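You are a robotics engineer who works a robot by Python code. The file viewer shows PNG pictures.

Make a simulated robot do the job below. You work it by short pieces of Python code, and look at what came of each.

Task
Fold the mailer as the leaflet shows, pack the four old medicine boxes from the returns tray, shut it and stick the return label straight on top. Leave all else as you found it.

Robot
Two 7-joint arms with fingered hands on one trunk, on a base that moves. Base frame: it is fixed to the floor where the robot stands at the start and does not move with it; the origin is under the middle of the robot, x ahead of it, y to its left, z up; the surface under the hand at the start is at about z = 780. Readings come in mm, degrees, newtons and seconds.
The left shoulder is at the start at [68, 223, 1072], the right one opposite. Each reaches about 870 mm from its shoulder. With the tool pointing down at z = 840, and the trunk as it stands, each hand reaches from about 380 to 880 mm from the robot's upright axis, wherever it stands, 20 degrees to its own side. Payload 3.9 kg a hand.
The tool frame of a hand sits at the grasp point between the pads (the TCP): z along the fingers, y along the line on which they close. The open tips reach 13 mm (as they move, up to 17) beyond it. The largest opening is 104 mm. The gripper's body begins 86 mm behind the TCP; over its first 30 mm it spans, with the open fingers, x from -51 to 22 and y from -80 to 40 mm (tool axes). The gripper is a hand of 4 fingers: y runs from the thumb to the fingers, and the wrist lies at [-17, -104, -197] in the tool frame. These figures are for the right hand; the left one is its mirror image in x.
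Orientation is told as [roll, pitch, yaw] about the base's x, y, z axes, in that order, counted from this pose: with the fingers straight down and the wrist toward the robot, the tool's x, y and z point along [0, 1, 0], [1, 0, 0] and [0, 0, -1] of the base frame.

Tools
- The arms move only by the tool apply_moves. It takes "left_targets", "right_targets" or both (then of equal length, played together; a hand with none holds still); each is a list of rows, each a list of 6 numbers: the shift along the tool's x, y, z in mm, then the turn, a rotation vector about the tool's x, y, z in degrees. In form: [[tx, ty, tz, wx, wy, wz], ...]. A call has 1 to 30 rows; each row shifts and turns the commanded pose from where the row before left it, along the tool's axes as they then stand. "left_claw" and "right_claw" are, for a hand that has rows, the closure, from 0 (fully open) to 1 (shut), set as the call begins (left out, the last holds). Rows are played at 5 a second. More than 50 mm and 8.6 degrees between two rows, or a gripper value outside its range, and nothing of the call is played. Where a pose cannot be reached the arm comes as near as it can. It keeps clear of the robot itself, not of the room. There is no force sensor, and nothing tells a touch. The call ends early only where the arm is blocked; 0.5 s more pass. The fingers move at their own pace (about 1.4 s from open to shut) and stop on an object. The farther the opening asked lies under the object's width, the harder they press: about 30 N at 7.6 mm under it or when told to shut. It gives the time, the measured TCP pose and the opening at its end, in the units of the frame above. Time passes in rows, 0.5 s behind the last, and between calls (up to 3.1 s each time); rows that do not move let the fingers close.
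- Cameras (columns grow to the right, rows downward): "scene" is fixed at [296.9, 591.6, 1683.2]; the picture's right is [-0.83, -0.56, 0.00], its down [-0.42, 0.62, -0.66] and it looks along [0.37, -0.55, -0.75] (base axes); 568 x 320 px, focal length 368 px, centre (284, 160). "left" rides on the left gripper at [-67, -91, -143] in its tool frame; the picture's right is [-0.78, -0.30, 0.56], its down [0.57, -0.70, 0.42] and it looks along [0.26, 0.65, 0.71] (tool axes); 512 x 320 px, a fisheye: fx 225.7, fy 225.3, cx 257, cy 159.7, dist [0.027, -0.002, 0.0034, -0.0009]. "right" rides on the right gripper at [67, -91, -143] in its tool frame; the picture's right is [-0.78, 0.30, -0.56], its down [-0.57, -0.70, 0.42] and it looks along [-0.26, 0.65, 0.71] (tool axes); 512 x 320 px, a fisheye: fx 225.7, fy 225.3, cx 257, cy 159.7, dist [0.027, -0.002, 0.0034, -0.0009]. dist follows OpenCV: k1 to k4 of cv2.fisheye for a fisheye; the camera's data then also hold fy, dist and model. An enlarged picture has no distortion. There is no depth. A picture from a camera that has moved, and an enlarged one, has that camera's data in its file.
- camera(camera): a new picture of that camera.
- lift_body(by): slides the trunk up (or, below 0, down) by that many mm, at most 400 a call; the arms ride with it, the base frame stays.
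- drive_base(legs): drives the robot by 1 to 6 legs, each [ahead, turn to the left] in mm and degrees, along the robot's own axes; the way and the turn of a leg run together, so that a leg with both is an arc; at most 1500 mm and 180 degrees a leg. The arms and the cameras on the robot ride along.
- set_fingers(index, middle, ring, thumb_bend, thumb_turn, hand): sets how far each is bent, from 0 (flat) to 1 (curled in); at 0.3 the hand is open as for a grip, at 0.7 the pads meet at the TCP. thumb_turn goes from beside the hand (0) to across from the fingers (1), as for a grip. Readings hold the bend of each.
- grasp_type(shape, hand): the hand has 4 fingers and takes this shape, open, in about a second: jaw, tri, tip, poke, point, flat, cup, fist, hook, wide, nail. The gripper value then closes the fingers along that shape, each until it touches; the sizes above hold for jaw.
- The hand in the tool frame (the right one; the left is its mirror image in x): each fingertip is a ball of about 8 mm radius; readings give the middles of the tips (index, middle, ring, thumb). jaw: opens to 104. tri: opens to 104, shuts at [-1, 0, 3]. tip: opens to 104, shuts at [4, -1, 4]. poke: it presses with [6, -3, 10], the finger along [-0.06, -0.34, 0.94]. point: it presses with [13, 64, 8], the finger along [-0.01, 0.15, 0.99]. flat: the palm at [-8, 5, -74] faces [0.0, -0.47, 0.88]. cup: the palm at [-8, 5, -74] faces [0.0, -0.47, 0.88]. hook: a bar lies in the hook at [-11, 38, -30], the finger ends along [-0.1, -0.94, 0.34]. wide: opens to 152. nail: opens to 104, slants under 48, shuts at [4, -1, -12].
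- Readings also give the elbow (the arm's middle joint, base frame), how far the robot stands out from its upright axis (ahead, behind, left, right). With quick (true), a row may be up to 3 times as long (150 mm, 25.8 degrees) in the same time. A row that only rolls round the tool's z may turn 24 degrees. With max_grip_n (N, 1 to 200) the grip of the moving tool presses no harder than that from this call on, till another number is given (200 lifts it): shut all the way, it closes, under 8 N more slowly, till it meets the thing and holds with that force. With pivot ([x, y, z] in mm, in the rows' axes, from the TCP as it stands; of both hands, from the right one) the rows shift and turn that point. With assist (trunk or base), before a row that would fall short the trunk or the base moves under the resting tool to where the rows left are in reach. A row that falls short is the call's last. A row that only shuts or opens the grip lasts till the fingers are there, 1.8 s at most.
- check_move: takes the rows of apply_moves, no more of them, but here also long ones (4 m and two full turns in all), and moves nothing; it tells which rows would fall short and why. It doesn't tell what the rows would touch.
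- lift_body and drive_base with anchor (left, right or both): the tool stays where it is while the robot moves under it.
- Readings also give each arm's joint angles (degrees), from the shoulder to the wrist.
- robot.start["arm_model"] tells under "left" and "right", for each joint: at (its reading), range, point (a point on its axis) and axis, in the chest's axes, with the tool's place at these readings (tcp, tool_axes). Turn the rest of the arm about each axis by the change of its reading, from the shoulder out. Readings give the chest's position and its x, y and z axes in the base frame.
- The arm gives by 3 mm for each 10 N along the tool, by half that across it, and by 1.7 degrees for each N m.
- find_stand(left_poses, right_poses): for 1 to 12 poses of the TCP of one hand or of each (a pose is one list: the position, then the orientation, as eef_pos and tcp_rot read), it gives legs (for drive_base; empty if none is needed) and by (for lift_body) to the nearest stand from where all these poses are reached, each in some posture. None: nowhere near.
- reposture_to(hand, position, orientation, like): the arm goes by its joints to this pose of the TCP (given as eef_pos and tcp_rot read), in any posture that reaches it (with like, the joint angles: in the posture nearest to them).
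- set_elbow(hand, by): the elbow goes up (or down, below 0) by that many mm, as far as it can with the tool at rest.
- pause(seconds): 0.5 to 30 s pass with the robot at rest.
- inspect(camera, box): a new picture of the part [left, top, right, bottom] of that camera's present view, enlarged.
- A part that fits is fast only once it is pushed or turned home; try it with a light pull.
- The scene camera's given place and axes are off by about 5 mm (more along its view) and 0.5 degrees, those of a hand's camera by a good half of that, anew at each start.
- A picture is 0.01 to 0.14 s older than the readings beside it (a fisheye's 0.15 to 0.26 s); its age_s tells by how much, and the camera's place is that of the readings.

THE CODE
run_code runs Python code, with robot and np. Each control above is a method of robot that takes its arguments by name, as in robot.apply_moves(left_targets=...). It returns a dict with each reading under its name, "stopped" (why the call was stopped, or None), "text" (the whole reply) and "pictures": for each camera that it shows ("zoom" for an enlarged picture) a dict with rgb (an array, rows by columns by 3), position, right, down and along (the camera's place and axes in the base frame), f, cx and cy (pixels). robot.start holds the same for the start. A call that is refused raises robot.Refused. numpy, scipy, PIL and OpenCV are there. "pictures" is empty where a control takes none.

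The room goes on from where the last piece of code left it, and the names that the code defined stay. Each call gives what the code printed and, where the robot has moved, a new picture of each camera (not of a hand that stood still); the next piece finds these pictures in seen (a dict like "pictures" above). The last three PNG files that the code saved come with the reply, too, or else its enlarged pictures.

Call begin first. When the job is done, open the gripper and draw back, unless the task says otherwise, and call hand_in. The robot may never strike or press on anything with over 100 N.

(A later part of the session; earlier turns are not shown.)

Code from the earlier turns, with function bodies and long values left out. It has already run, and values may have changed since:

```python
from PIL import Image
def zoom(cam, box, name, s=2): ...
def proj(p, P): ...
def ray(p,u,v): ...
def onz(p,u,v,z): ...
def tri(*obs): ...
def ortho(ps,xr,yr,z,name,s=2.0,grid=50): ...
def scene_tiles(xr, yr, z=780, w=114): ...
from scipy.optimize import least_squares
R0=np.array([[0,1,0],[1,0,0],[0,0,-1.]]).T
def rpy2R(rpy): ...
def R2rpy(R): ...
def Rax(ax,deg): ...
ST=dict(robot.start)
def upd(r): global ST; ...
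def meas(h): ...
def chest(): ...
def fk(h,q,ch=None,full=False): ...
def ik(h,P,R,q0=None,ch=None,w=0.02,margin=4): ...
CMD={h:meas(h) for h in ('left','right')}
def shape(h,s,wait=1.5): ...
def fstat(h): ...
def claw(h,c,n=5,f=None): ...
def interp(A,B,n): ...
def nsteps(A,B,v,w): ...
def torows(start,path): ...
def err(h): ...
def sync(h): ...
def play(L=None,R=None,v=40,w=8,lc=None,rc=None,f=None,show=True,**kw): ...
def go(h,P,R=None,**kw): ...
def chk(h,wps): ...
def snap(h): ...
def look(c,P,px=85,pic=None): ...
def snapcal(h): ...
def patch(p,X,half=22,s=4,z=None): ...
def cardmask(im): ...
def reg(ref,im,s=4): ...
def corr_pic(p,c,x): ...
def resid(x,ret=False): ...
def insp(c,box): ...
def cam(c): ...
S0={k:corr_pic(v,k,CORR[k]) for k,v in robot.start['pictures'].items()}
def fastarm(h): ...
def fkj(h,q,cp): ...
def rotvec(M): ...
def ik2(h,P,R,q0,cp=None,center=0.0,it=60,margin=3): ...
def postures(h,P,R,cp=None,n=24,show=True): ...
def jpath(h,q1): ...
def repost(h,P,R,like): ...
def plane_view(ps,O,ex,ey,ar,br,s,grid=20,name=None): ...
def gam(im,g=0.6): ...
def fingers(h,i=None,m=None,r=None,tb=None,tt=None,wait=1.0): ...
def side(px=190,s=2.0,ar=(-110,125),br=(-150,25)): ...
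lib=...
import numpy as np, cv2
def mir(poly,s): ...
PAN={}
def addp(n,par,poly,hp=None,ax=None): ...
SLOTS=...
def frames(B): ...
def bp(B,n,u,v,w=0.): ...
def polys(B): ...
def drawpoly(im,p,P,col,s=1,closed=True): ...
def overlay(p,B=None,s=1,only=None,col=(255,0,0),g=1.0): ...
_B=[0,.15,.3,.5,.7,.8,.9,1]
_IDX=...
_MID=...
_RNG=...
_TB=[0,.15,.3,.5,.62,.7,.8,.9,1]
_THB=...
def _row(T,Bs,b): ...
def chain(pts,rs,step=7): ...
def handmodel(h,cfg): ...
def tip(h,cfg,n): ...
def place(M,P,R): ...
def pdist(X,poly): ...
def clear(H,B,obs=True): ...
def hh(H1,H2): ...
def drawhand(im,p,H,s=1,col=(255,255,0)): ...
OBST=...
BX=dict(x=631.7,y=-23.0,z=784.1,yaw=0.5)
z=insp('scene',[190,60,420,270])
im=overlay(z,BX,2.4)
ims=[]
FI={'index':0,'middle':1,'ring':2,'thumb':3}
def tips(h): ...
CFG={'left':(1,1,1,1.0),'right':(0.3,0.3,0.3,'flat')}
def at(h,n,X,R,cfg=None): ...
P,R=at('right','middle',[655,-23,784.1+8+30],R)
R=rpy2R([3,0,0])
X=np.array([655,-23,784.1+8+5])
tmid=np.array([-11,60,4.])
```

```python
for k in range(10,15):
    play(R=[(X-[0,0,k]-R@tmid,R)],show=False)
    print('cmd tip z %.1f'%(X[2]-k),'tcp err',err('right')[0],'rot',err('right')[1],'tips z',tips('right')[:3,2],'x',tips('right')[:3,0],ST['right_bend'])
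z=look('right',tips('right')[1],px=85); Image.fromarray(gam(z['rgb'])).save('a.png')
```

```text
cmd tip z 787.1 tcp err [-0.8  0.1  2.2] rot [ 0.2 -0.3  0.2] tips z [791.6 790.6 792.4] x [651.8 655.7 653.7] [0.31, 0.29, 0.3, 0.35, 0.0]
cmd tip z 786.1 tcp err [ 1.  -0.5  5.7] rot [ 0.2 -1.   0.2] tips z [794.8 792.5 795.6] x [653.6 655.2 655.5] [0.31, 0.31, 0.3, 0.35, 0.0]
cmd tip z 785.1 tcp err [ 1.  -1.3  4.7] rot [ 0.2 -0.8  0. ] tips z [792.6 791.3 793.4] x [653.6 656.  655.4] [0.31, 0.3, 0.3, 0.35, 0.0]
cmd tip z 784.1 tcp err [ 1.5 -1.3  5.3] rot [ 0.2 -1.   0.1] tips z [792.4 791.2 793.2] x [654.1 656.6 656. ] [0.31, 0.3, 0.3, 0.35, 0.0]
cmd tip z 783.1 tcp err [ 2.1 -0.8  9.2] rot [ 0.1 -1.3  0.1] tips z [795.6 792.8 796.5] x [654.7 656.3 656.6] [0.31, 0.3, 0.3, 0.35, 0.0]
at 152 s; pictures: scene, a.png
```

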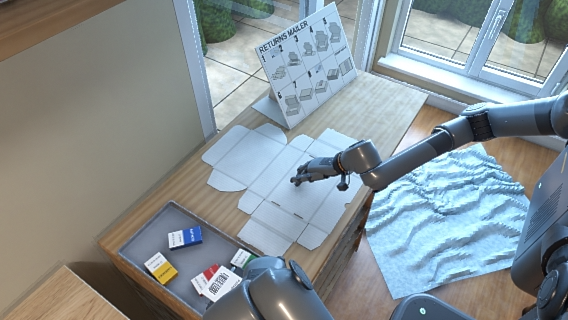

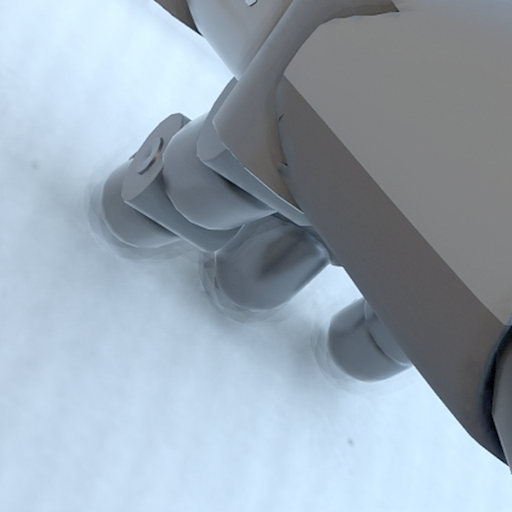

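```python
def edgefit(pics,B,free,panels=None,hands=True,rng=8,iters=4,show=True,step=6):
    """refine the mailer state from picture edges"""
    B=dict(B)
    G=[cv2.GaussianBlur(p['rgb'].astype(np.float32),(0,0),1.0) for p in pics]
    HS=np.vstack([np.vstack(list(place(handmodel(h,CFG[h]),*meas(h)).values())) for h in ('left','right')]+[chain([fkj(h,np.array(ST[h+'_joint angles']),chest()[0])[2][i] for i in (5,3)],[55,60],30) for h in ('left','right')])
    E=[]
    for n,p in PAN.items():
        if panels is not None and n not in panels: continue
        Q=p['poly']
        for a,b in zip(Q,np.roll(Q,-1,0)):
            L=np.linalg.norm(b-a)
            if L<8: continue
            hinge=[m for m,pp in PAN.items() if (m==n or pp['par']==n) and pp['hp'] is not None and np.linalg.norm(np.cross((a-pp['hp'])*[1,1,0],pp['ax']))<0.2 and np.linalg.norm(np.cross((b-pp['hp'])*[1,1,0],pp['ax']))<0.2]
            if hinge: continue
            for t in np.arange(3,L-2.9,step)/L: E.append((n,a+(b-a)*t,(b-a)/L))
    if panels is None or 'base' in panels:
        for S in SLOTS:
            for a,b in zip(S,np.roll(S,-1,0)):
                L=np.linalg.norm(b-a)
                for t in ([0.5]*2 if L<8 else [.2,.5,.8]): E.append(('base',a+(b-a)*t,(b-a)/L))
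    nm=[e[0] for e in E]; X0=np.array([e[1] for e in E]); D0=np.array([e[2] for e in E]); idx={n:np.array([i for i,m in enumerate(nm) if m==n]) for n in set(nm)}
    def pts(B):
        T=frames(B); X=np.zeros_like(X0); D=np.zeros_like(X0)
        for n,i in idx.items(): X[i]=X0[i]@T[n][0].T+T[n][1]; D[i]=D0[i]@T[n][0].T
        return X,D,T
    for it in range(iters):
        X,D,T=pts(B); M=[]
        for p,g in zip(pics,G):
            o=np.asarray(p['position']); d=X-o; dist=np.linalg.norm(d,axis=1); dn=d/dist[:,None]; vis=np.ones(len(X),bool)
            if hands:
                c=HS[:,:3]-o; tt=dn@c.T; d2=(c*c).sum(1)-tt**2; vis&=~((d2<(HS[:,3]+3)**2)&(tt<dist[:,None])&(tt>12)&(np.linalg.norm(c,axis=1)>HS[:,3]+12)).any(1)
            for n,(R_,t_) in T.items():
                ol=(o-t_)@R_; dl=dn@R_; tt=-ol[2]/np.where(np.abs(dl[:,2])<1e-6,1e-6,dl[:,2]); H=ol+dl*tt[:,None]; H[:,2]=-1
                vis&=~((tt>0)&(tt<dist-4)&(pdist(H,PAN[n]['poly'])<0.5))
            uv=proj(p,X); tv=proj(p,X+D)-uv; tv/=np.linalg.norm(tv,axis=1)[:,None]+1e-9; nv=np.c_[-tv[:,1],tv[:,0]]
            h_,w_=g.shape[:2]; vis&=np.isfinite(uv).all(1)&(uv[:,0]>8)&(uv[:,0]<w_-8)&(uv[:,1]>8)&(uv[:,1]<h_-8)
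            i=np.where(vis)[0]
            if not len(i): continue
            sc=p['f']/dist[i]; r_=max(1.5,rng*0.5**it); ss=np.linspace(-1,1,41)[None]*(r_*sc[:,None]+1.5)
            U=(uv[i,None]+nv[i,None]*ss[...,None]).astype(np.float32); pr=cv2.remap(g,U[...,0],U[...,1],cv2.INTER_LINEAR)
            gr=np.linalg.norm(pr[:,2:]-pr[:,:-2],axis=-1)/(ss[:,2:]-ss[:,:-2]); sm=ss[:,1:-1]; w=gr*np.exp(-0.5*(sm/ss[:,-1:])**2); j=w.argmax(1); a=np.arange(len(i)); ok=(gr[a,j]>5)&(j>0)&(j<38)
            M.append((p,i[ok],(uv[i]+nv[i]*sm[a,j][:,None])[ok],nv[i][ok],sc[ok]))
        x0=np.array([B.get(k,0) for k in free],float)
        def f(x):
            X,_,_=pts({**B,**dict(zip(free,x))}); return np.r_[np.concatenate([((proj(p,X[i])-t)*n).sum(1)/sc for p,i,t,n,sc in M]),(x-x0)*0.03]
        s_=least_squares(f,x0,loss='cauchy',f_scale=max(0.6,2.5*0.5**it)); B.update({k:round(float(v),2) for k,v in zip(free,s_.x)})
    if show:
        cnt={}
        for p,i,t,n,sc in M:
            for k in i: cnt[nm[k]]=cnt.get(nm[k],0)+1
        print('fit',{k:B[k] for k in free},'med res %.2f'%np.median(np.abs(s_.fun[:-len(free)])),cnt)
    return B
def scene_pics(B=None,names=None,w=130):
    P=np.vstack([v for n,v in polys(B or BX).items() if names is None or n in names]); uv=proj(S0['scene'],P)
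    u0,v0=np.maximum(uv.min(0)-6,0); u1,v1=np.minimum(uv.max(0)+6,[568,320]); h=w*320//568
    nu=max(1,int(np.ceil((u1-u0)/(w-4)))); nv=max(1,int(np.ceil((v1-v0)/(h-4))))
    return [insp('scene',[u0+(u1-u0)*i/nu-2*(i>0),v0+(v1-v0)*j/nv-2*(j>0),u0+(u1-u0)*(i+1)/nu+1,min(320,v0+(v1-v0)*(j+1)/nv+1)]) for i in range(nu) for j in range(nv)]
def scene_view(B=None,names=None,m=12):
    P=np.vstack([v for n,v in polys(B or BX).items() if names is None or n in names]); uv=proj(S0['scene'],P)
    u0,v0=np.maximum(uv.min(0)-m,0); u1,v1=np.minimum(uv.max(0)+m,[568,320]); return insp('scene',[u0,v0,u1,v1])
def save(im,n='a.png'): Image.fromarray(im).save(n)
BX['z']=783.9
P,R=CMD['right']; play(R=[(P+[-25,0,0],R)],v=4)
ps=scene_pics(); B2=edgefit(ps,{**BX,'x':BX['x']-22},['x','y','yaw'],rng=10)
save(overlay(scene_view(B2),B2,2))
```

```text
right at [571.9 -11.8 793.8] [ 3.1 -1.4  0.2] err [1.9 0.4 6.1] [ 0.1 -1.4  0.2] q [ 37.  31. -64.  98.  10. -70.  76.]
fit {'x': 606.46, 'y': -23.38, 'yaw': 0.47} med res 0.18 {'T': 12, 'DR': 7, 'BEL': 8, 'DL': 8, 'base': 11, 'IL': 13, 'BER': 9, 'IR': 11, 'F': 33, 'FEL': 7}
at 154 s; pictures: scene, right, a.png
```

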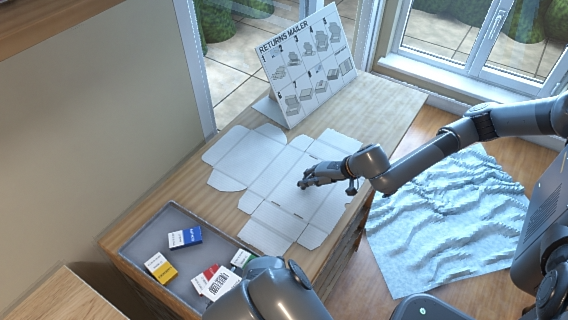

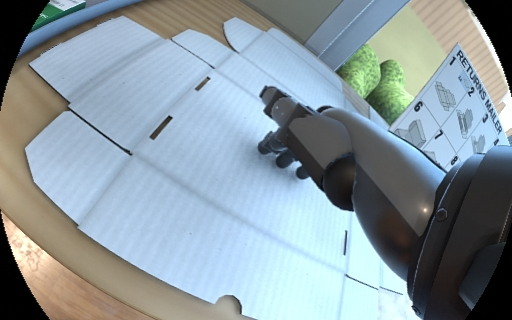

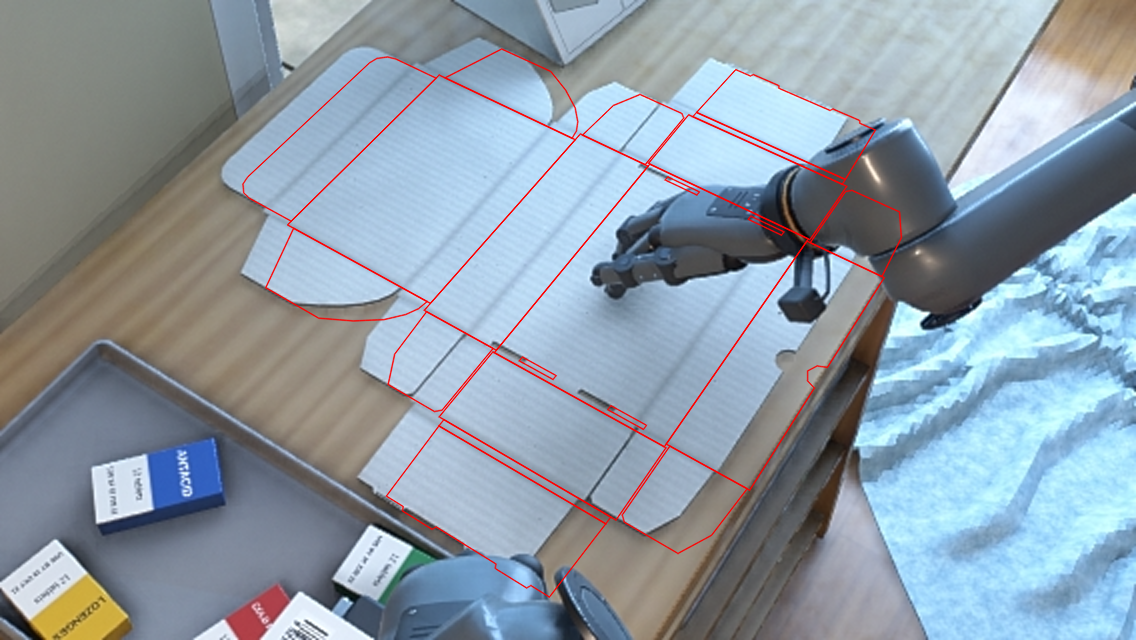

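```python
BX=edgefit(ps,BX,['x','y','yaw'],rng=5)
P,R=CMD['right']; play(R=[(P+[0,0,25],R)],v=10,show=False)
fingers('right',0.2,0.22,0.2,wait=1); fstat('right')
R=rpy2R([2,-12,0]); P,R=at('right','middle',[660,-23,791.7+12],R); print(np.array(ST['right_fingertips'])@R.T+P)
play(R=[(P,R)],v=15); e0=err('right'); 
play(R=[(P-[0,0,20],R)],v=4); print(tips('right'))
play(R=[(P-[20,0,20],R)],v=3); print(tips('right'))
ps=scene_pics()
for dx in (0,-17): B2=edgefit(ps,{**BX,'x':BX['x']+dx},['x','y','yaw'],rng=10)
save(overlay(scene_view(BX),BX,2))
```

```text
fit {'x': 631.97, 'y': -23.09, 'yaw': 0.48} med res 0.11 {'T': 47, 'DR': 30, 'BEL': 28, 'SL': 22, 'DL': 29, 'base': 30, 'IL': 34, 'BER': 28, 'SR': 11, 'IR': 29, 'F': 23, 'FEL': 28}
right w 39.0 bend [0.2, 0.22, 0.2, 0.35, 0.0] tips [[13.2, 73.2, -3.8], [-11.5, 73.1, 1.7], [-36.6, 73.6, -4.8], [42.1, 55.8, -46.7]]
[[658.8   1.5 809.9]
 [660.  -23.  803.7]
 [659.3 -48.3 809.3]
 [632.6  28.9 849.2]]
right at [589.4 -12.9 792.1] [  2.4 -11.9   0. ] err [ 1.3 -1.3  1.5] [0.4 0.1 0.1] q [ 35.  30. -67.  96.  -5. -65.  82.]
right at [587.8 -12.  774.2] [  2.3 -12.4   0.1] err [-0.3 -0.4  3.6] [ 0.3 -0.4  0.2] q [ 34.  30. -68.  92.  -7. -63.  84.]
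[[658.3   1.2 794.1]
 [660.6 -22.5 788.6]
 [659.  -48.6 793.3]
 [631.8  28.3 833.4]]
right at [568.8 -13.8 776. ] [  2.3 -12.6   0.1] err [ 0.7 -2.2  5.4] [ 0.3 -0.6  0.2] q [ 32.  31. -69.  96.  -9. -65.  85.]
[[639.3  -0.6 796.2]
 [641.8 -24.7 789.6]
 [640.  -50.4 795.3]
 [612.6  26.5 835.4]]
fit {'x': 625.05, 'y': -23.22, 'yaw': 0.51} med res 0.12 {'T': 48, 'DR': 30, 'BEL': 28, 'SL': 23, 'DL': 29, 'base': 30, 'IL': 34, 'FER': 13, 'BER': 28, 'SR': 20, 'IR': 42, 'F': 19, 'FEL': 28}
fit {'x': 625.05, 'y': -23.22, 'yaw': 0.51} med res 0.12 {'T': 48, 'DR': 30, 'BEL': 28, 'SL': 23, 'DL': 29, 'base': 30, 'IL': 34, 'FER': 13, 'BER': 28, 'SR': 20, 'IR': 42, 'F': 19, 'FEL': 28}
at 161 s; pictures: scene, right, a.png
```

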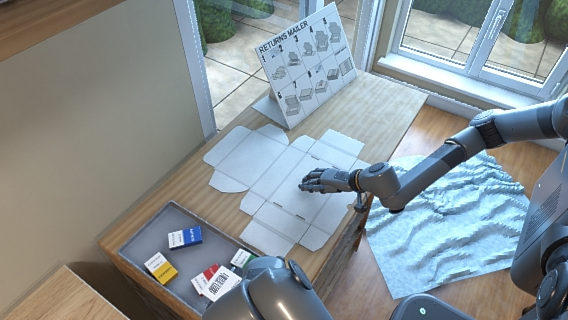

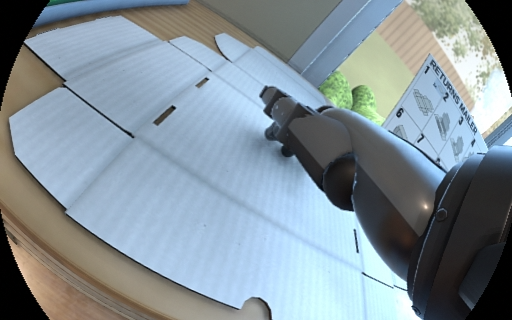

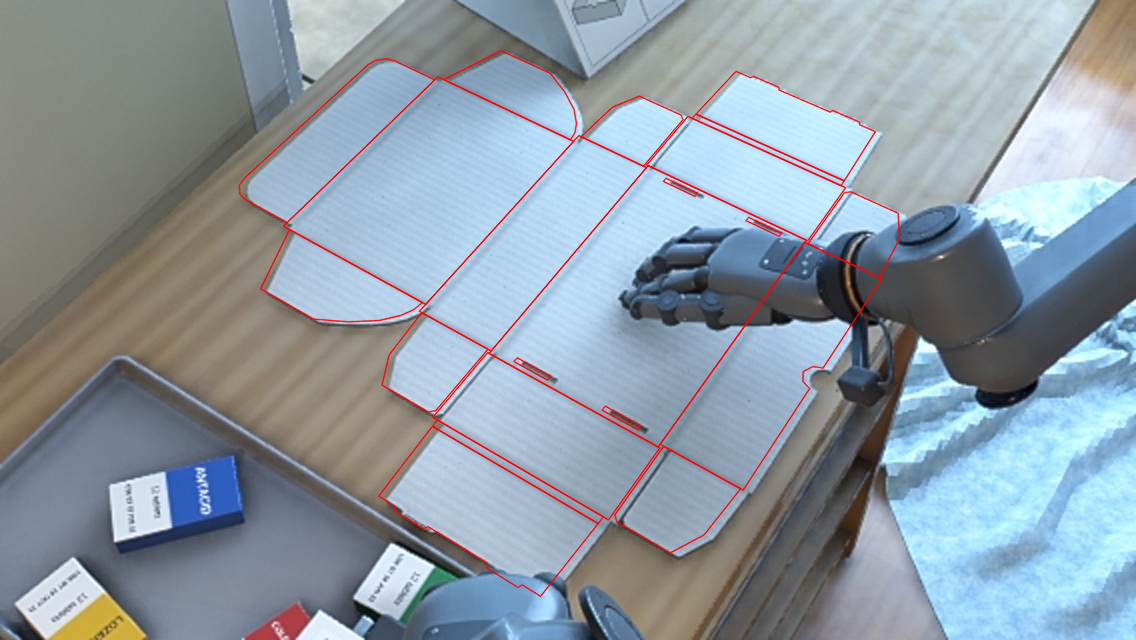

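```python
BX=B2
P,R=CMD['right']; play(R=[(P+[0,0,-5],R)],v=3); print(tips('right'))
P,R=CMD['right']; play(R=[(P+[-20,0,0],R)],v=3); print(tips('right'))
ps=scene_pics()
for dx in (-3,-17): B2=edgefit(ps,{**BX,'x':BX['x']+dx},['x','y','yaw'],rng=10)
```

```text
right at [567.8 -11.  770.6] [  2.2 -12.9   0.1] err [-0.3  0.6  5. ] [ 0.2 -0.9  0.1] q [ 32.  30. -69.  95. -10. -64.  86.]
[[638.2   2.2 791.1]
 [641.6 -21.5 787.5]
 [638.8 -47.6 790.3]
 [611.3  29.4 830.1]]
right at [551.1 -11.2 773.1] [  2.3 -13.4   0.2] err [3.  0.4 7.5] [ 0.3 -1.4  0.3] q [ 31.  32. -70.  99. -12. -66.  87.]
[[621.3   2.1 794.3]
 [623.5 -21.4 788.7]
 [622.1 -47.7 793.4]
 [594.   29.1 833.1]]
fit {'x': 615.77, 'y': -22.87, 'yaw': 0.47} med res 0.12 {'T': 48, 'DR': 30, 'BEL': 28, 'SL': 22, 'DL': 29, 'base': 38, 'IL': 33, 'FER': 17, 'BER': 28, 'SR': 23, 'IR': 42, 'F': 22, 'FEL': 28}
fit {'x': 615.79, 'y': -22.89, 'yaw': 0.47} med res 0.11 {'T': 48, 'DR': 30, 'BEL': 28, 'SL': 22, 'DL': 29, 'base': 38, 'IL': 33, 'FER': 17, 'BER': 28, 'SR': 23, 'IR': 42, 'F': 22, 'FEL': 28}
at 164 s; pictures: scene, right, 369_zoom.png, 370_zoom.png, 371_zoom.png
```

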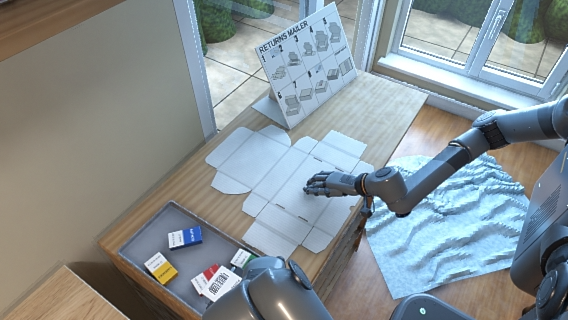

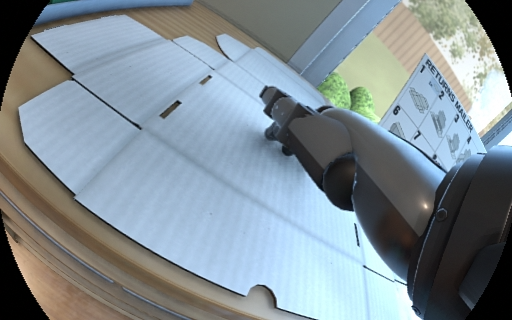

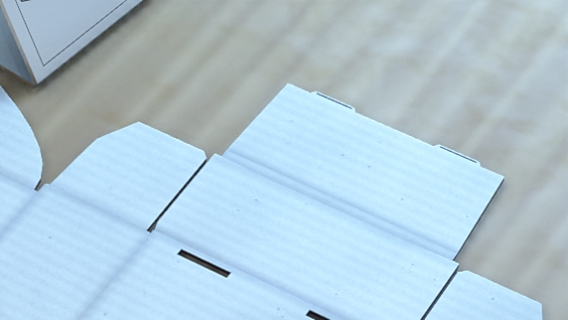

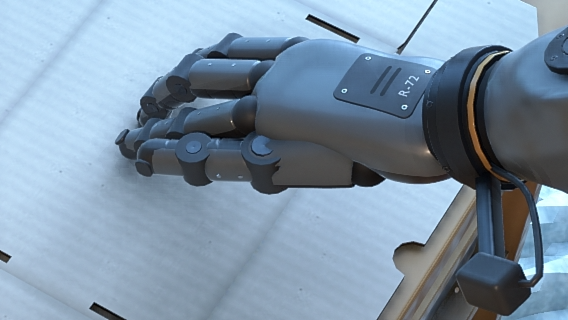

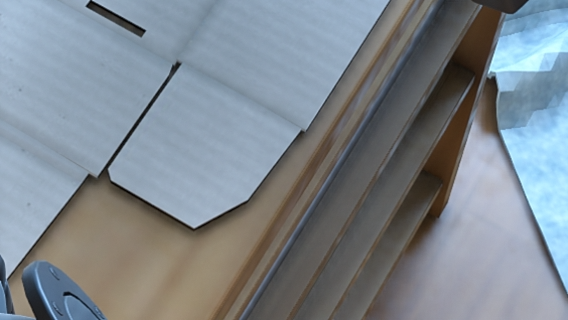

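```python
BX=B2
P,R=CMD['right']; play(R=[(P+[-50,0,0],R)],v=3); print(tips('right')[1])
ps=scene_pics({**BX,'x':BX['x']-25})
for dx in (-20,-35): B2=edgefit(ps,{**BX,'x':BX['x']+dx},['x','y','yaw'],rng=10)
save(overlay(scene_view(B2),B2,1.5))
```

```text
right at [499.6 -12.9 773. ] [  2.2 -13.3   0.1] err [ 1.5 -1.3  7.4] [ 0.2 -1.3  0.1] q [ 26.  34. -72. 107. -17. -71.  89.]
[572.8 -23.5 789.5]
fit {'x': 598.25, 'y': -22.84, 'yaw': 0.19} med res 0.12 {'T': 47, 'DR': 31, 'BEL': 28, 'SL': 22, 'DL': 29, 'base': 42, 'IL': 33, 'FER': 27, 'BER': 28, 'SR': 23, 'IR': 42, 'F': 17, 'FEL': 28}
fit {'x': 577.54, 'y': -23.17, 'yaw': 0.29} med res 0.38 {'T': 13, 'DR': 7, 'BEL': 7, 'DL': 11, 'base': 18, 'IL': 12, 'FER': 8, 'BER': 8, 'IR': 15, 'F': 20, 'FEL': 10}
at 167 s; pictures: scene, right, a.png
```

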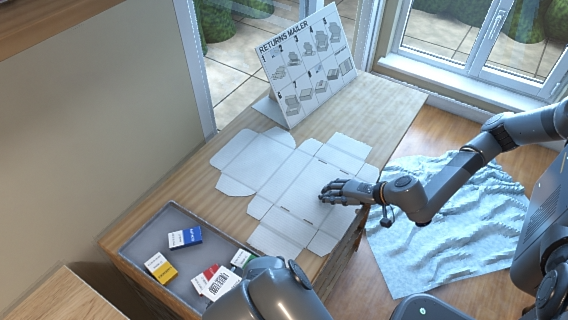

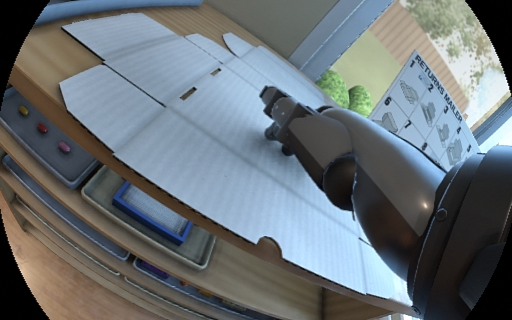

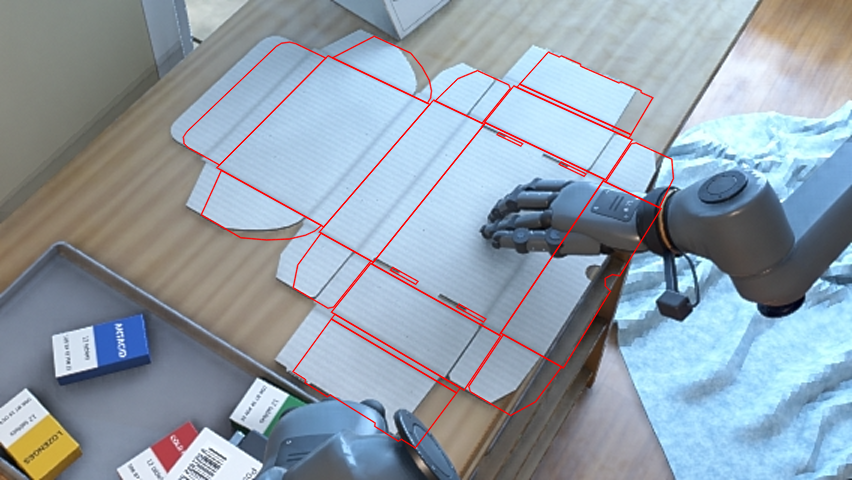

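```python
BX.update(x=598.25,y=-22.84,yaw=0.19)
def bestfit(ps,B,free,alts,**kw):
    best=None
    import io,contextlib
    for a in alts:
        f=io.StringIO()
        with contextlib.redirect_stdout(f): b=edgefit(ps,{**B,**a},free,**kw)
        t=f.getvalue(); cnt=sum(eval(t[t.rindex('{'):]).values()); res=float(t.split('med res ')[1].split()[0]); sc=cnt/(0.3+res)
        if best is None or sc>best[0]: best=(sc,b,t)
    print(best[2].strip()); return best[1]
P,R=CMD['right']; play(R=[(P+[0,0,25],R),(P+[85,0,25],R),(P+[85,0,0],R)],v=12,show=False)
P,R=CMD['right']; play(R=[(P+[-45,0,0],R)],v=1.5); print(tips('right')[1])
ps=scene_pics({**BX,'x':BX['x']-25})
BX=bestfit(ps,BX,['x','y','yaw'],[{'x':BX['x']-d} for d in (10,22,34,44)],rng=10)
save(overlay(scene_view(BX),BX,1.5))
```

```text
right at [538.  -14.4 773. ] [  2.3 -13.4   0.2] err [-0.1 -2.8  7.4] [ 0.3 -1.4  0.3] q [ 29.  32. -70. 101. -13. -67.  87.]
[610.4 -24.7 788.5]
fit {'x': 577.65, 'y': -22.98, 'yaw': 0.16} med res 0.12 {'T': 47, 'DR': 35, 'BEL': 28, 'SL': 22, 'DL': 29, 'base': 30, 'IL': 28, 'FER': 8, 'BER': 28, 'SR': 18, 'IR': 42, 'F': 15, 'FEL': 28}
at 177 s; pictures: scene, right, a.png
```

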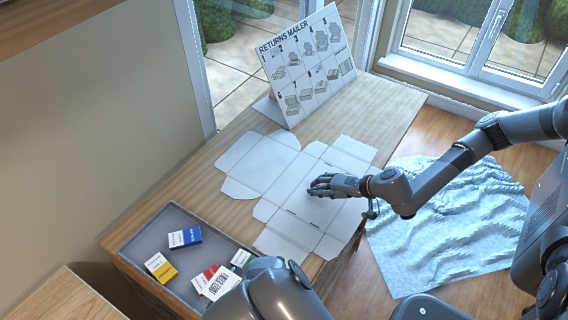

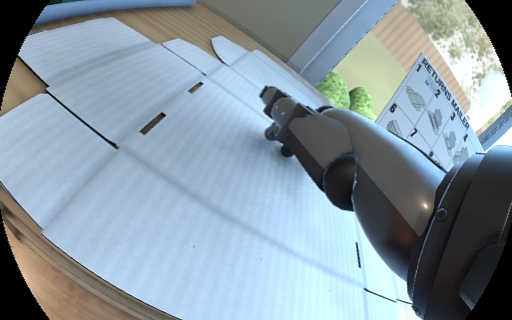

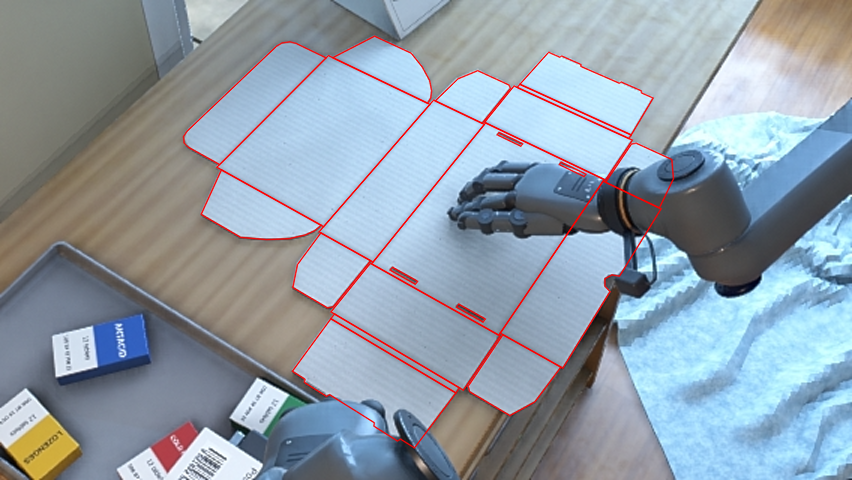

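```python
P,R=CMD['right']; play(R=[(P+[-45,0,0],R)],v=1.5)
P,R=CMD['right']; play(R=[(P+[0,0,30],R)],v=10,show=False)
go('right',[520,-200,900],[0,0,25])
ps=scene_pics({**BX,'x':BX['x']-20})
BX=bestfit(ps,BX,['x','y','yaw'],[{'x':BX['x']-d} for d in (10,22,34)],rng=10)
pl=cam('left'); zl=[look('left',X,px=130,pic=pl) for X in ([540,360,850],[700,350,800])]
pr=cam('right'); zr=[look('right',X,px=90,pic=pr) for X in ([560,360,850],)]
save(np.hstack([z['rgb'] for z in zl+zr]),'b.png')
ortho(ps+[look('scene',[462,-280,781]),look('scene',[462,200,781])],(400,520),(-330,300),781,'a.png',s=2.4,grid=20); 
```

```text
right at [494.3 -14.3 772.4] [  2.2 -13.7   0.2] err [ 1.2 -2.7  6.8] [ 0.2 -1.7  0.2] q [ 25.  34. -72. 107. -18. -71.  89.]
right at [ 517.9 -202.1  903.4] [ 0.2 -0.2 25.3] err [-2.1 -2.1  3.4] [ 0.3 -0.1  0.3] q [ 33.  82. -54. 130.  46. -45.  44.]
fit {'x': 557.6, 'y': -23.21, 'yaw': 0.25} med res 0.12 {'T': 47, 'DR': 33, 'BEL': 28, 'SL': 22, 'DL': 29, 'base': 40, 'IL': 32, 'FER': 29, 'BER': 28, 'SR': 22, 'IR': 37, 'F': 34, 'FEL': 28}
at 186 s; pictures: scene, right, b.png, a.png
```

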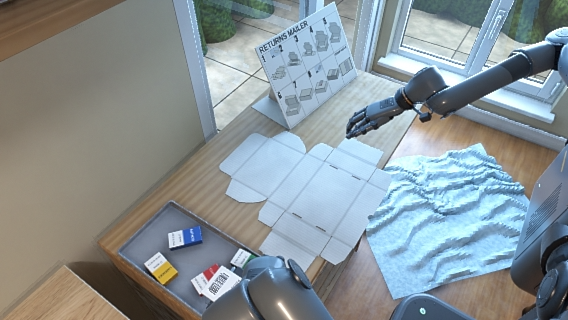

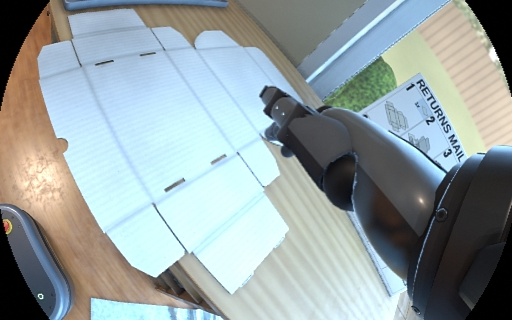

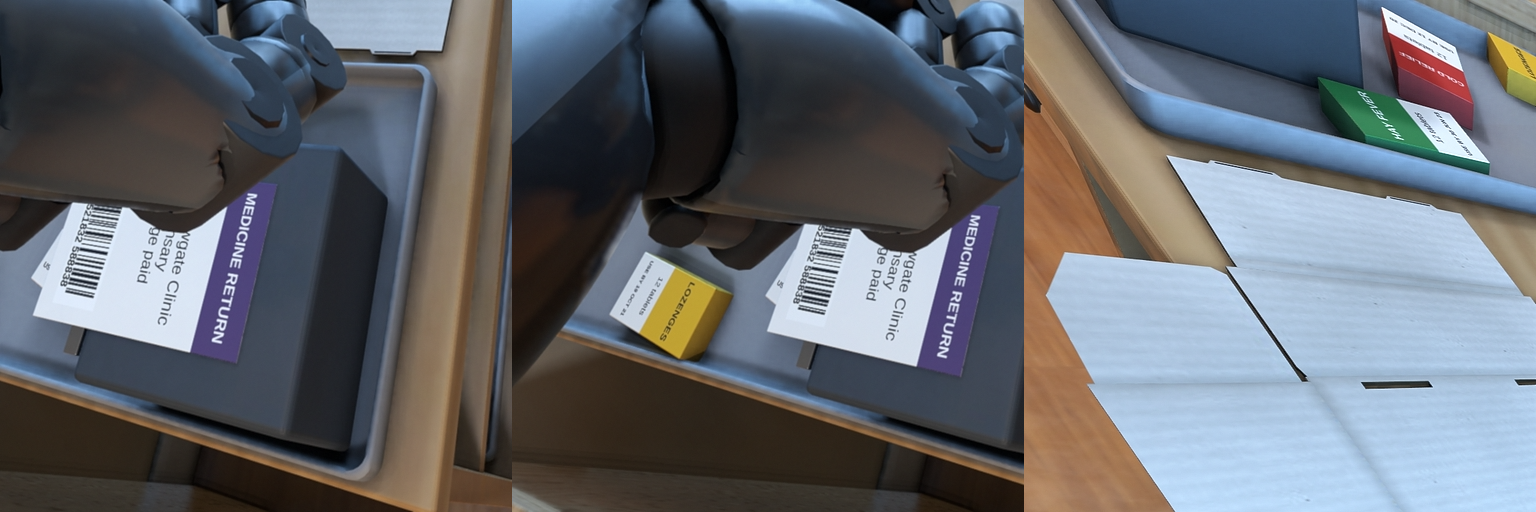

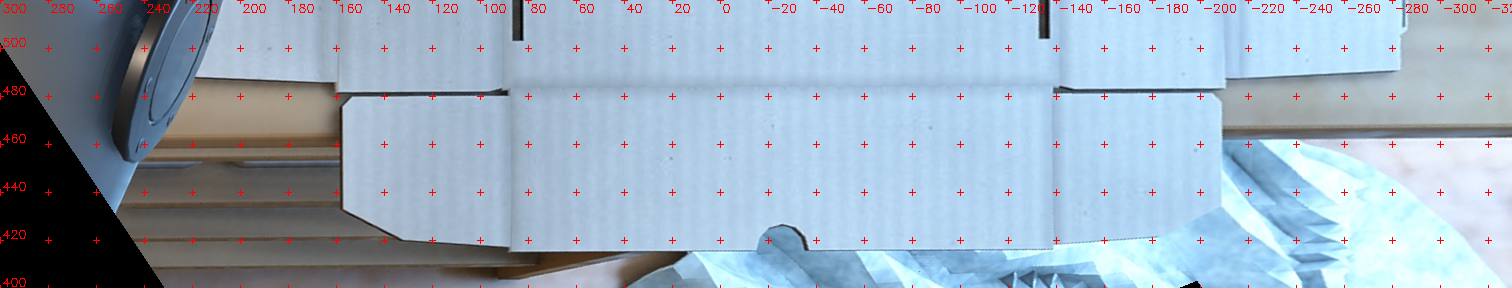

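```python
BX['z']=783.2
OBST['table']=(np.array([736,-80,381.]),np.array([272,550,400.]),np.eye(3))
def evalpath(h,cfg,poses,states,other=None,top=4,skip=(),q0=None,every=1):
    q=np.array(ST[h+'_joint angles'] if q0 is None else q0,float); M=handmodel(h,cfg)
    for k,((P,R),B) in enumerate(zip(poses,states)):
        q,e,pts,mg=ik2(h,np.array(P,float),R,q,center=0.1,it=40)
        if k%every: continue
        H=place(M,P,R); c=clear(H,B); c={a:b for a,b in c.items() if a not in skip}
        s=' '.join('%s/%s %.0f'%(*a,b) for a,b in sorted(c.items(),key=lambda t:t[1])[:top])
        print(k,np.round(P),'ik %.1f mg %.0f'%(e,mg),('hh %.0f'%hh(H,other)) if other else '',s)
    return q
def HP(h,cfg=None,pose=None): return place(handmodel(h,cfg or CFG[h]),*(pose or CMD[h]))
cfgL=(0.3,0.3,0.3,0.3)
RL=Rax('z',-75)@rpy2R([-3,-3,0]); holdL=at('left','middle',bp(BX,'base',0,25,7.7),RL,cfgL)
evalpath('left',cfgL,[holdL]*3,[{**BX,'F':a} for a in (0,90,125)],top=7)
cfgR=(0,0,0,0.8); RR=Rax('z',20)@rpy2R([0,-15,0])
angs=[-8,0,15,30,45,60,75,90,105,120,130]
poses=[at('right','thumb',bp({**BX,'F':a},'F',-74.3-54,-45,-10.5),RR,cfgR) for a in angs]
evalpath('right',cfgR,poses,[{**BX,'F':max(a,0)} for a in angs],other=HP('left',cfgL,holdL))
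```

```text
0 [531.  57. 792.] ik 0.0 mg 45  thumb/SL -4 thumb/table -1 middle/base -0 index/base 2 middle/table 2 ring/base 2 index/table 4
1 [531.  57. 792.] ik 0.0 mg 45  thumb/SL -4 thumb/table -1 middle/base -0 index/base 2 middle/table 2 ring/base 2 index/table 4
2 [531.  57. 792.] ik 0.0 mg 45  thumb/FEL -12 thumb/SL -4 thumb/table -1 middle/base -0 index/F 0 index/base 2 middle/table 2
0 [427. -75. 755.] ik 0.0 mg 26 hh 28 thumb/F 1 middle/base 10 index/base 12 middle/table 12
1 [425. -75. 763.] ik 0.0 mg 25 hh 30 thumb/F -4 middle/base 17 index/base 19 middle/table 19
2 [425. -75. 777.] ik 0.0 mg 22 hh 33 thumb/F -0 thumb/table 27 middle/base 31 index/base 33
3 [428. -75. 791.] ik 0.0 mg 20 hh 34 thumb/F -0 thumb/table 29 middle/base 45 thumb/base 46
4 [434. -75. 804.] ik 0.0 mg 18 hh 33 thumb/F 0 thumb/table 33 index/F 44 palm/F 45
5 [444. -75. 814.] ik 0.0 mg 17 hh 34 thumb/F 0 thumb/table 37 index/F 43 middle/F 45
6 [456. -74. 822.] ik 0.0 mg 18 hh 36 thumb/F -0 thumb/table 43 index/F 43 middle/F 45
7 [470. -74. 826.] ik 0.0 mg 19 hh 34 thumb/F 0 index/F 44 thumb/base 45 middle/F 46
8 [484. -74. 827.] ik 0.0 mg 21 hh 32 thumb/F 0 thumb/base 45 index/F 46 thumb/table 47
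9 [498. -74. 824.] ik 0.0 mg 23 hh 32 thumb/F 0 thumb/base 42 thumb/table 44 index/F 49
10 [507. -74. 820.] ik 0.0 mg 25 hh 32 thumb/F -0 thumb/base 38 thumb/table 40 index/F 51
at 186 s; pictures: none, as the robot has not moved
```

```python
lib=lib.replace("pts={'flat':","pts={'point':[(8,-32,-100),(18,-14,-54),(20,8,-25),(18,30,-27)],'flat':").replace("[-29,-50,-13,-18,4,-1,3],[-22,-51,-5,-20,16,-8,5]","[-28,-50,-13,-17,8.5,-8.2,4],[-22,-51,-5,-19,18.5,-14,6]")
exec(lib)
HOLD=(0.3,1.0,0.3,'point')
def sethold(h):
    shape(h,'point',1.5); fingers(h,r=0.3,wait=1.0); CFG[h]=HOLD; fstat(h)
def holdpose(h,X,yaw,pitch=-3,cfg=None):
    """pose with the index and ring tips level, their midpoint's underside on X"""
    T=np.array(ST[h+'_fingertips'],float) if cfg is None else np.array([tip(h,cfg,n) for n in FI])
    a,b=T[0],T[2]; R=Rax('y',pitch)@R0; d=R@(a-b); roll=-np.degrees(np.arctan(d[2]/d[1])); R=Rax('z',yaw)@Rax('x',roll)@R
    return np.array(X,float)+[0,0,7.5]-R@((a+b)/2), R
sethold('left')
fingers('right',0,0,0,0.5,1.0,wait=1.5); fingers('right',tb=0.8,wait=1); CFG['right']=cfgR; fstat('right')
holdL=holdpose('left',bp(BX,'base',10,50),-80); print(holdL[0],R2rpy(holdL[1]))
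evalpath('left',HOLD,[holdL]*3,[{**BX,'F':a} for a in (0,90,130)],top=7)
poses=[at('right','thumb',bp({**BX,'F':a},'F',-74.3-55,-45,-10.5),RR) for a in angs]
evalpath('right',cfgR,poses,[{**BX,'F':max(a,0)} for a in angs],other=HP('left',HOLD,holdL),every=3)
up=lambda pose,d:(pose[0]+[0,0,d],pose[1])
print(chk('left',[up(holdL,150),up(holdL,20),holdL]))
```

```text
left w 27.4 bend [0.29, 1.0, 0.59, 1.0, 0.88] tips [[-13.1, 62.3, -0.1], [10.9, -7.2, -55.9], [32.1, 29.2, -10.7], [-17.9, 29.7, -27.2]]
right w 96.3 bend [0.0, 0.0, 0.0, 0.21, 1.0] tips [[17.9, 95.0, -24.6], [-10.4, 106.1, -19.4], [-40.0, 96.7, -22.9], [-1.4, -10.3, 4.7]]
[545.9  85.1 787.4] [  0.3  -3.  -80. ]
0 [546.  85. 787.] ik 0.0 mg 48  index/base -4 index/table -2 ring/base -1 ring/table 1 thumb/base 18 thumb/table 21 thumb/SL 23
1 [546.  85. 787.] ik 0.0 mg 48  index/base -4 index/table -2 ring/base -1 ring/table 1 thumb/base 18 thumb/table 21 thumb/SL 23
2 [546.  85. 787.] ik 0.0 mg 48  thumb/FEL -12 thumb/F -11 index/base -4 index/table -2 ring/base -1 ring/table 1 index/F 3
0 [438. -64. 772.] ik 0.0 mg 25 hh 44 thumb/F -9 thumb/table 13 middle/base 27 index/base 29
3 [439. -64. 809.] ik 0.0 mg 18 hh 53 thumb/F -6 thumb/table 35 thumb/base 45 thumb/FER 59
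6 [468. -64. 840.] ik 0.0 mg 17 hh 62 thumb/F -6 thumb/base 59 thumb/table 61 thumb/FER 61
9 [510. -64. 842.] ik 0.0 mg 23 hh 65 thumb/F 2 thumb/base 60 thumb/table 62 thumb/FER 64
every row is in reach
left fingertips at the last pose, as now bent (base frame): [[543.0, 20.0, 791.0], [554.0, 96.0, 844.0], [590.0, 31.0, 792.0], [532.0, 53.0, 817.0]]
at 196 s; pictures: scene, right, left
```

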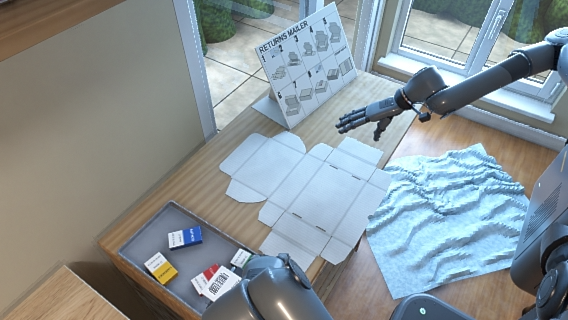

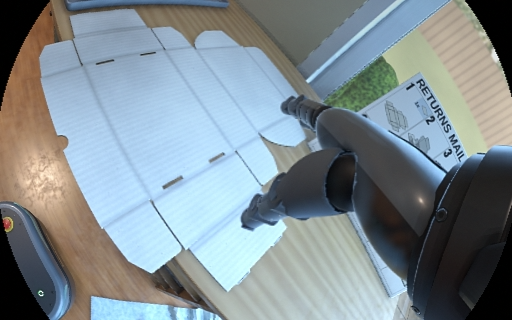

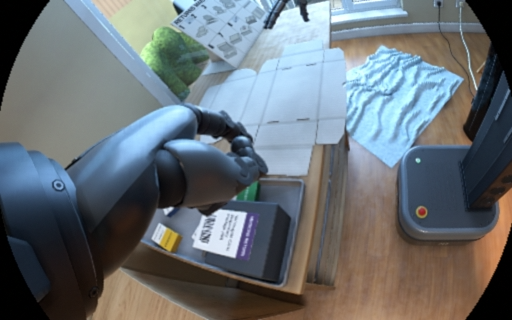

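```python
def settle(h,n=8):
    prev=np.array(ST[h+'_fingertips'])
    for _ in range(n):
        upd(robot.pause(seconds=0.8)); cur=np.array(ST[h+'_fingertips'])
        if np.abs(cur-prev).max()<1.5: break
        prev=cur
def fingers(h,i=None,m=None,r=None,tb=None,tt=None,wait=1):
    kw={k:float(v) for k,v in zip(('index','middle','ring','thumb_bend','thumb_turn'),(i,m,r,tb,tt)) if v is not None}
    upd(robot.set_fingers(hand=h,**kw))
    if wait: settle(h)
def shape(h,s,wait=1):
    upd(robot.grasp_type(shape=s,hand=h))
    if wait: settle(h)
settle('left'); settle('right'); fstat('left'); fstat('right')
```

```text
left w 27.5 bend [0.29, 1.0, 0.3, 1.0, 0.88] tips [[-13.1, 62.3, -0.1], [10.9, -7.2, -55.9], [35.2, 60.1, 0.0], [-17.9, 29.7, -27.2]]
right w 96.7 bend [0.0, 0.0, 0.0, 0.18, 1.0] tips [[17.9, 95.0, -24.6], [-10.4, 106.1, -19.4], [-40.0, 96.7, -22.9], [-0.3, -10.5, 5.2]]
at 199 s; pictures: scene
```

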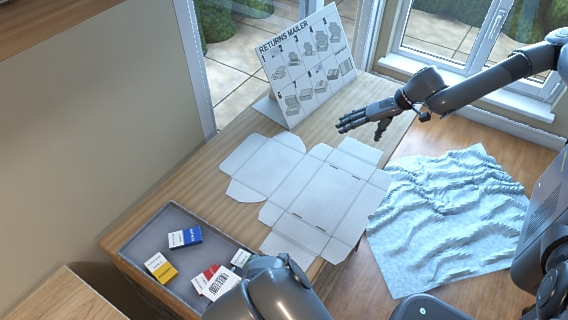

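```python
shape('right','jaw'); fstat('right')
fingers('right',0,0,0,0.8,1.0); fstat('right')
holdL=holdpose('left',bp(BX,'base',28,50),-80); print(holdL[0],R2rpy(holdL[1]))
evalpath('left',HOLD,[holdL]*2,[{**BX,'F':a} for a in (90,130)],top=7)
poses=[at('right','thumb',bp({**BX,'F':a},'F',-74.3-55,-45,-10.5),RR) for a in angs]
evalpath('right',cfgR,poses,[{**BX,'F':max(a,0)} for a in angs],other=HP('left',HOLD,holdL),every=3)
```

```text
right w 95.9 bend [0.31, 0.3, 0.3, 0.28, 0.97] tips [[12.4, 57.1, 3.1], [-10.9, 58.4, 3.7], [-34.5, 60.0, -0.1], [0.3, -59.7, 1.3]]
right w 72.3 bend [0.0, 0.0, 0.0, 0.9, 1.0] tips [[16.5, 93.8, -23.9], [-10.9, 106.3, -19.9], [-39.0, 97.2, -24.1], [5.4, 9.9, -8.1]]
[563.9  85.2 787.4] [  0.3  -3.  -80. ]
0 [564.  85. 787.] ik 0.0 mg 53  index/base -4 index/table -2 ring/base -1 ring/table 1 ring/B 16 thumb/base 18 thumb/table 21
1 [564.  85. 787.] ik 0.0 mg 53  index/base -4 index/table -2 ring/base -1 ring/table 1 thumb/F 5 thumb/FEL 6 ring/B 16
0 [425. -76. 755.] ik 0.0 mg 26 hh 69 thumb/F 3 middle/base 9 index/base 11 middle/table 12
3 [426. -76. 791.] ik 0.0 mg 19 hh 75 thumb/F 1 thumb/table 31 middle/base 46 index/F 46
6 [455. -76. 822.] ik 0.0 mg 17 hh 69 thumb/F 1 index/F 43 thumb/table 43 middle/F 45
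9 [498. -76. 824.] ik 0.0 mg 23 hh 66 thumb/F 1 thumb/base 43 thumb/table 45 index/F 49
at 204 s; pictures: scene, right
```

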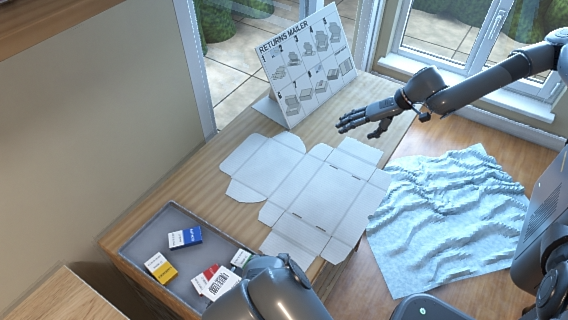

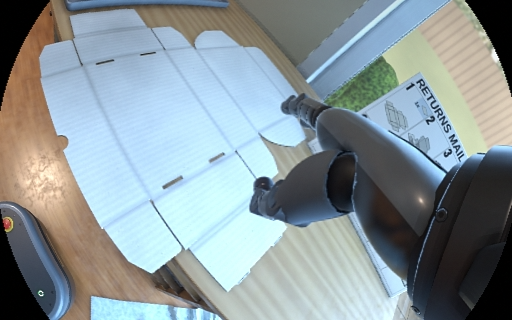

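```python
def K(h): return 'L' if h=='left' else 'R'
def mv(h,wps,v=40,show=False,**kw): return play(**{K(h):wps},v=v,show=show,**kw)
def trim(h):
    """in free air: take out the steady offset between the aim and the measured pose"""
    T=CMD[h]; upd(robot.pause(seconds=0.5)); sync(h); mv(h,[T,T]); 
def sh(pose,d): return (pose[0]+np.array(d,float),pose[1])
def press(h,pose,over=8):
    mv(h,[up(pose,12)],v=15); trim(h); mv(h,[up(pose,-over)],v=4,show=True)
def state(h): print(h,'tcp',meas(h)[0],'err',*err(h),'tips',tips(h).round(1).tolist(),ST[h+'_bend'])
mv('left',[(np.array([520,200,960.]),holdL[1]),up(holdL,100)]); press('left',holdL,8); state('left')
p0=poses[0]
mv('right',[(np.array([430,-130,880.]),RR),sh(p0,[-32,0,60])]); trim('right')
mv('right',[sh(p0,[-32,0,4]),sh(p0,[0,0,2])],v=8,show=True)
def hview(h,X,px=150,s=1.5,B=None,g=1.0,only=None):
    z=look(h,X,px=px); return overlay(z,B,s,g=g,only=only)
save(np.hstack([hview('left',bp(BX,'F',-120,-30),170,B=BX),hview('right',bp(BX,'F',-120,0),170,B=BX)]))
```

```text
left at [564.2  84.9 784.9] [  1.   -4.2 -80.5] err [ 0.3 -0.3  5.5] [-1.1 -0.9 -0.4] q [ 32.  37. -39.  91.  76. -62. -48.]
left tcp [564.2  84.9 784.9] err [ 0.3 -0.3  5.5] [-1.1 -0.9 -0.4] tips [[562.0, 20.3, 790.6], [572.1, 97.7, 840.3], [608.8, 31.6, 789.9], [550.6, 54.6, 813.9]] [0.29, 1.0, 0.3, 1.0, 0.88]
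right at [424.8 -79.7 755.5] [  0.1 -15.   19.7] err [-0.4 -3.3 -1.3] [ 0.1  0.  -0.3] q [  6.  52. -65. 119. -27. -46.  77.]
at 218 s; pictures: scene, right, left, a.png
```

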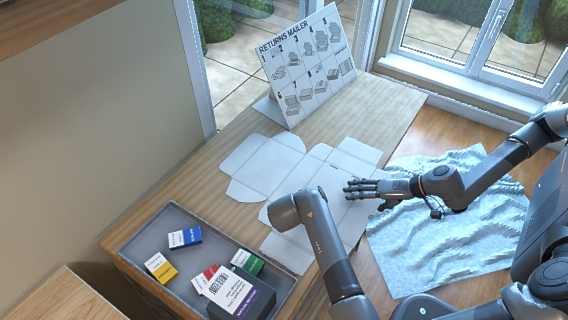

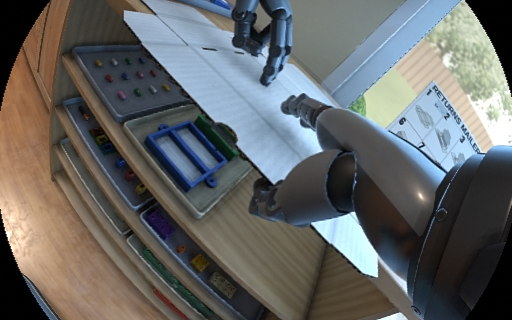

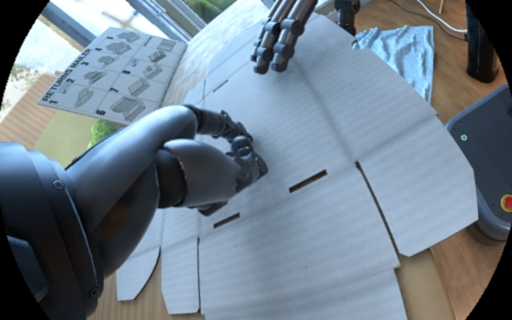

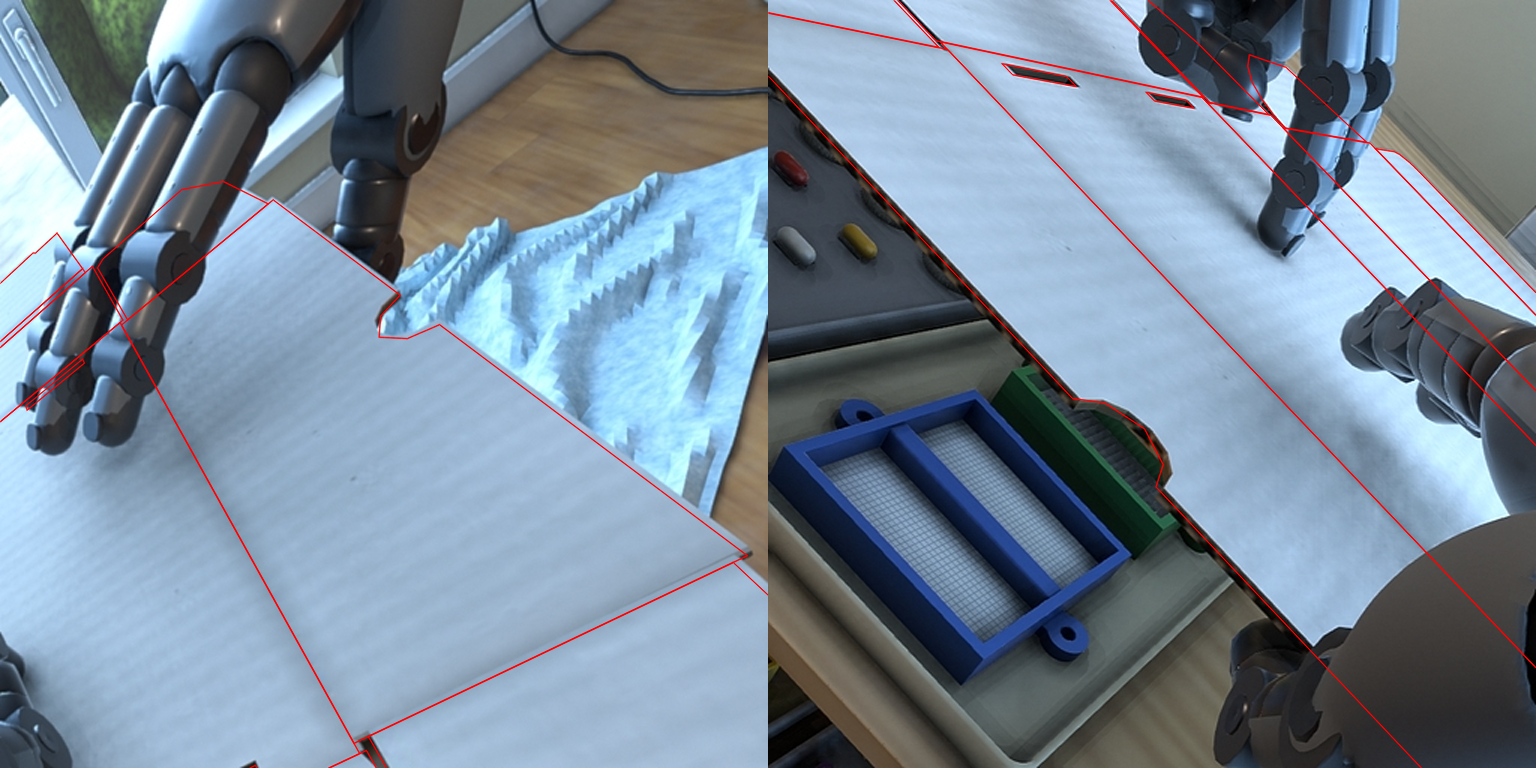

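```python
def fpose(a,r=55,v=-45): return at('right','thumb',bp({**BX,'F':a},'F',-74.3-r,v,-10.5),RR)
def hpics(h,Xs,px=130):
    p=cam(h); return [look(h,X,px=px,pic=p) for X in Xs]
mv('right',[fpose(a) for a in range(0,46,5)],v=6,show=True)
B1={**BX,'F':45}
ps=hpics('left',[bp(B1,'F',-120,0),bp(B1,'F',-100,120),bp(B1,'base',0,110)],150)+scene_pics(B1,['lid','T','DL','DR','IR'])
B1=edgefit(ps,B1,['x','y','yaw','F','FEL','FER'],rng=6)
save(np.hstack([overlay(ps[0],B1,1.3),overlay(ps[1],B1,1.3)])); state('left')
```

```text
right at [429.1 -77.9 802.3] [  0.1 -15.   19.7] err [-2.7 -2.5 -2.6] [ 0.1  0.  -0.3] q [  8.  55. -64. 127. -20. -52.  72.]
fit {'x': 559.25, 'y': -25.48, 'yaw': 1.05, 'F': 35.05, 'FEL': 0.65, 'FER': 0.11} med res 0.23 {'F': 7, 'FER': 28, 'SR': 19, 'IR': 43, 'FEL': 11, 'SL': 10, 'base': 34, 'BEL': 7, 'T': 51, 'DR': 29, 'DL': 27, 'BER': 28}
left tcp [565.3  83.9 785.1] err [ 1.4 -1.3  5.7] [-1.2 -0.6 -0.3] tips [[563.8, 16.5, 791.8], [573.5, 96.9, 840.4], [610.5, 30.0, 790.9], [552.0, 53.6, 814.3]] [0.27, 1.0, 0.29, 1.0, 0.88]
at 221 s; pictures: scene, right, a.png
```

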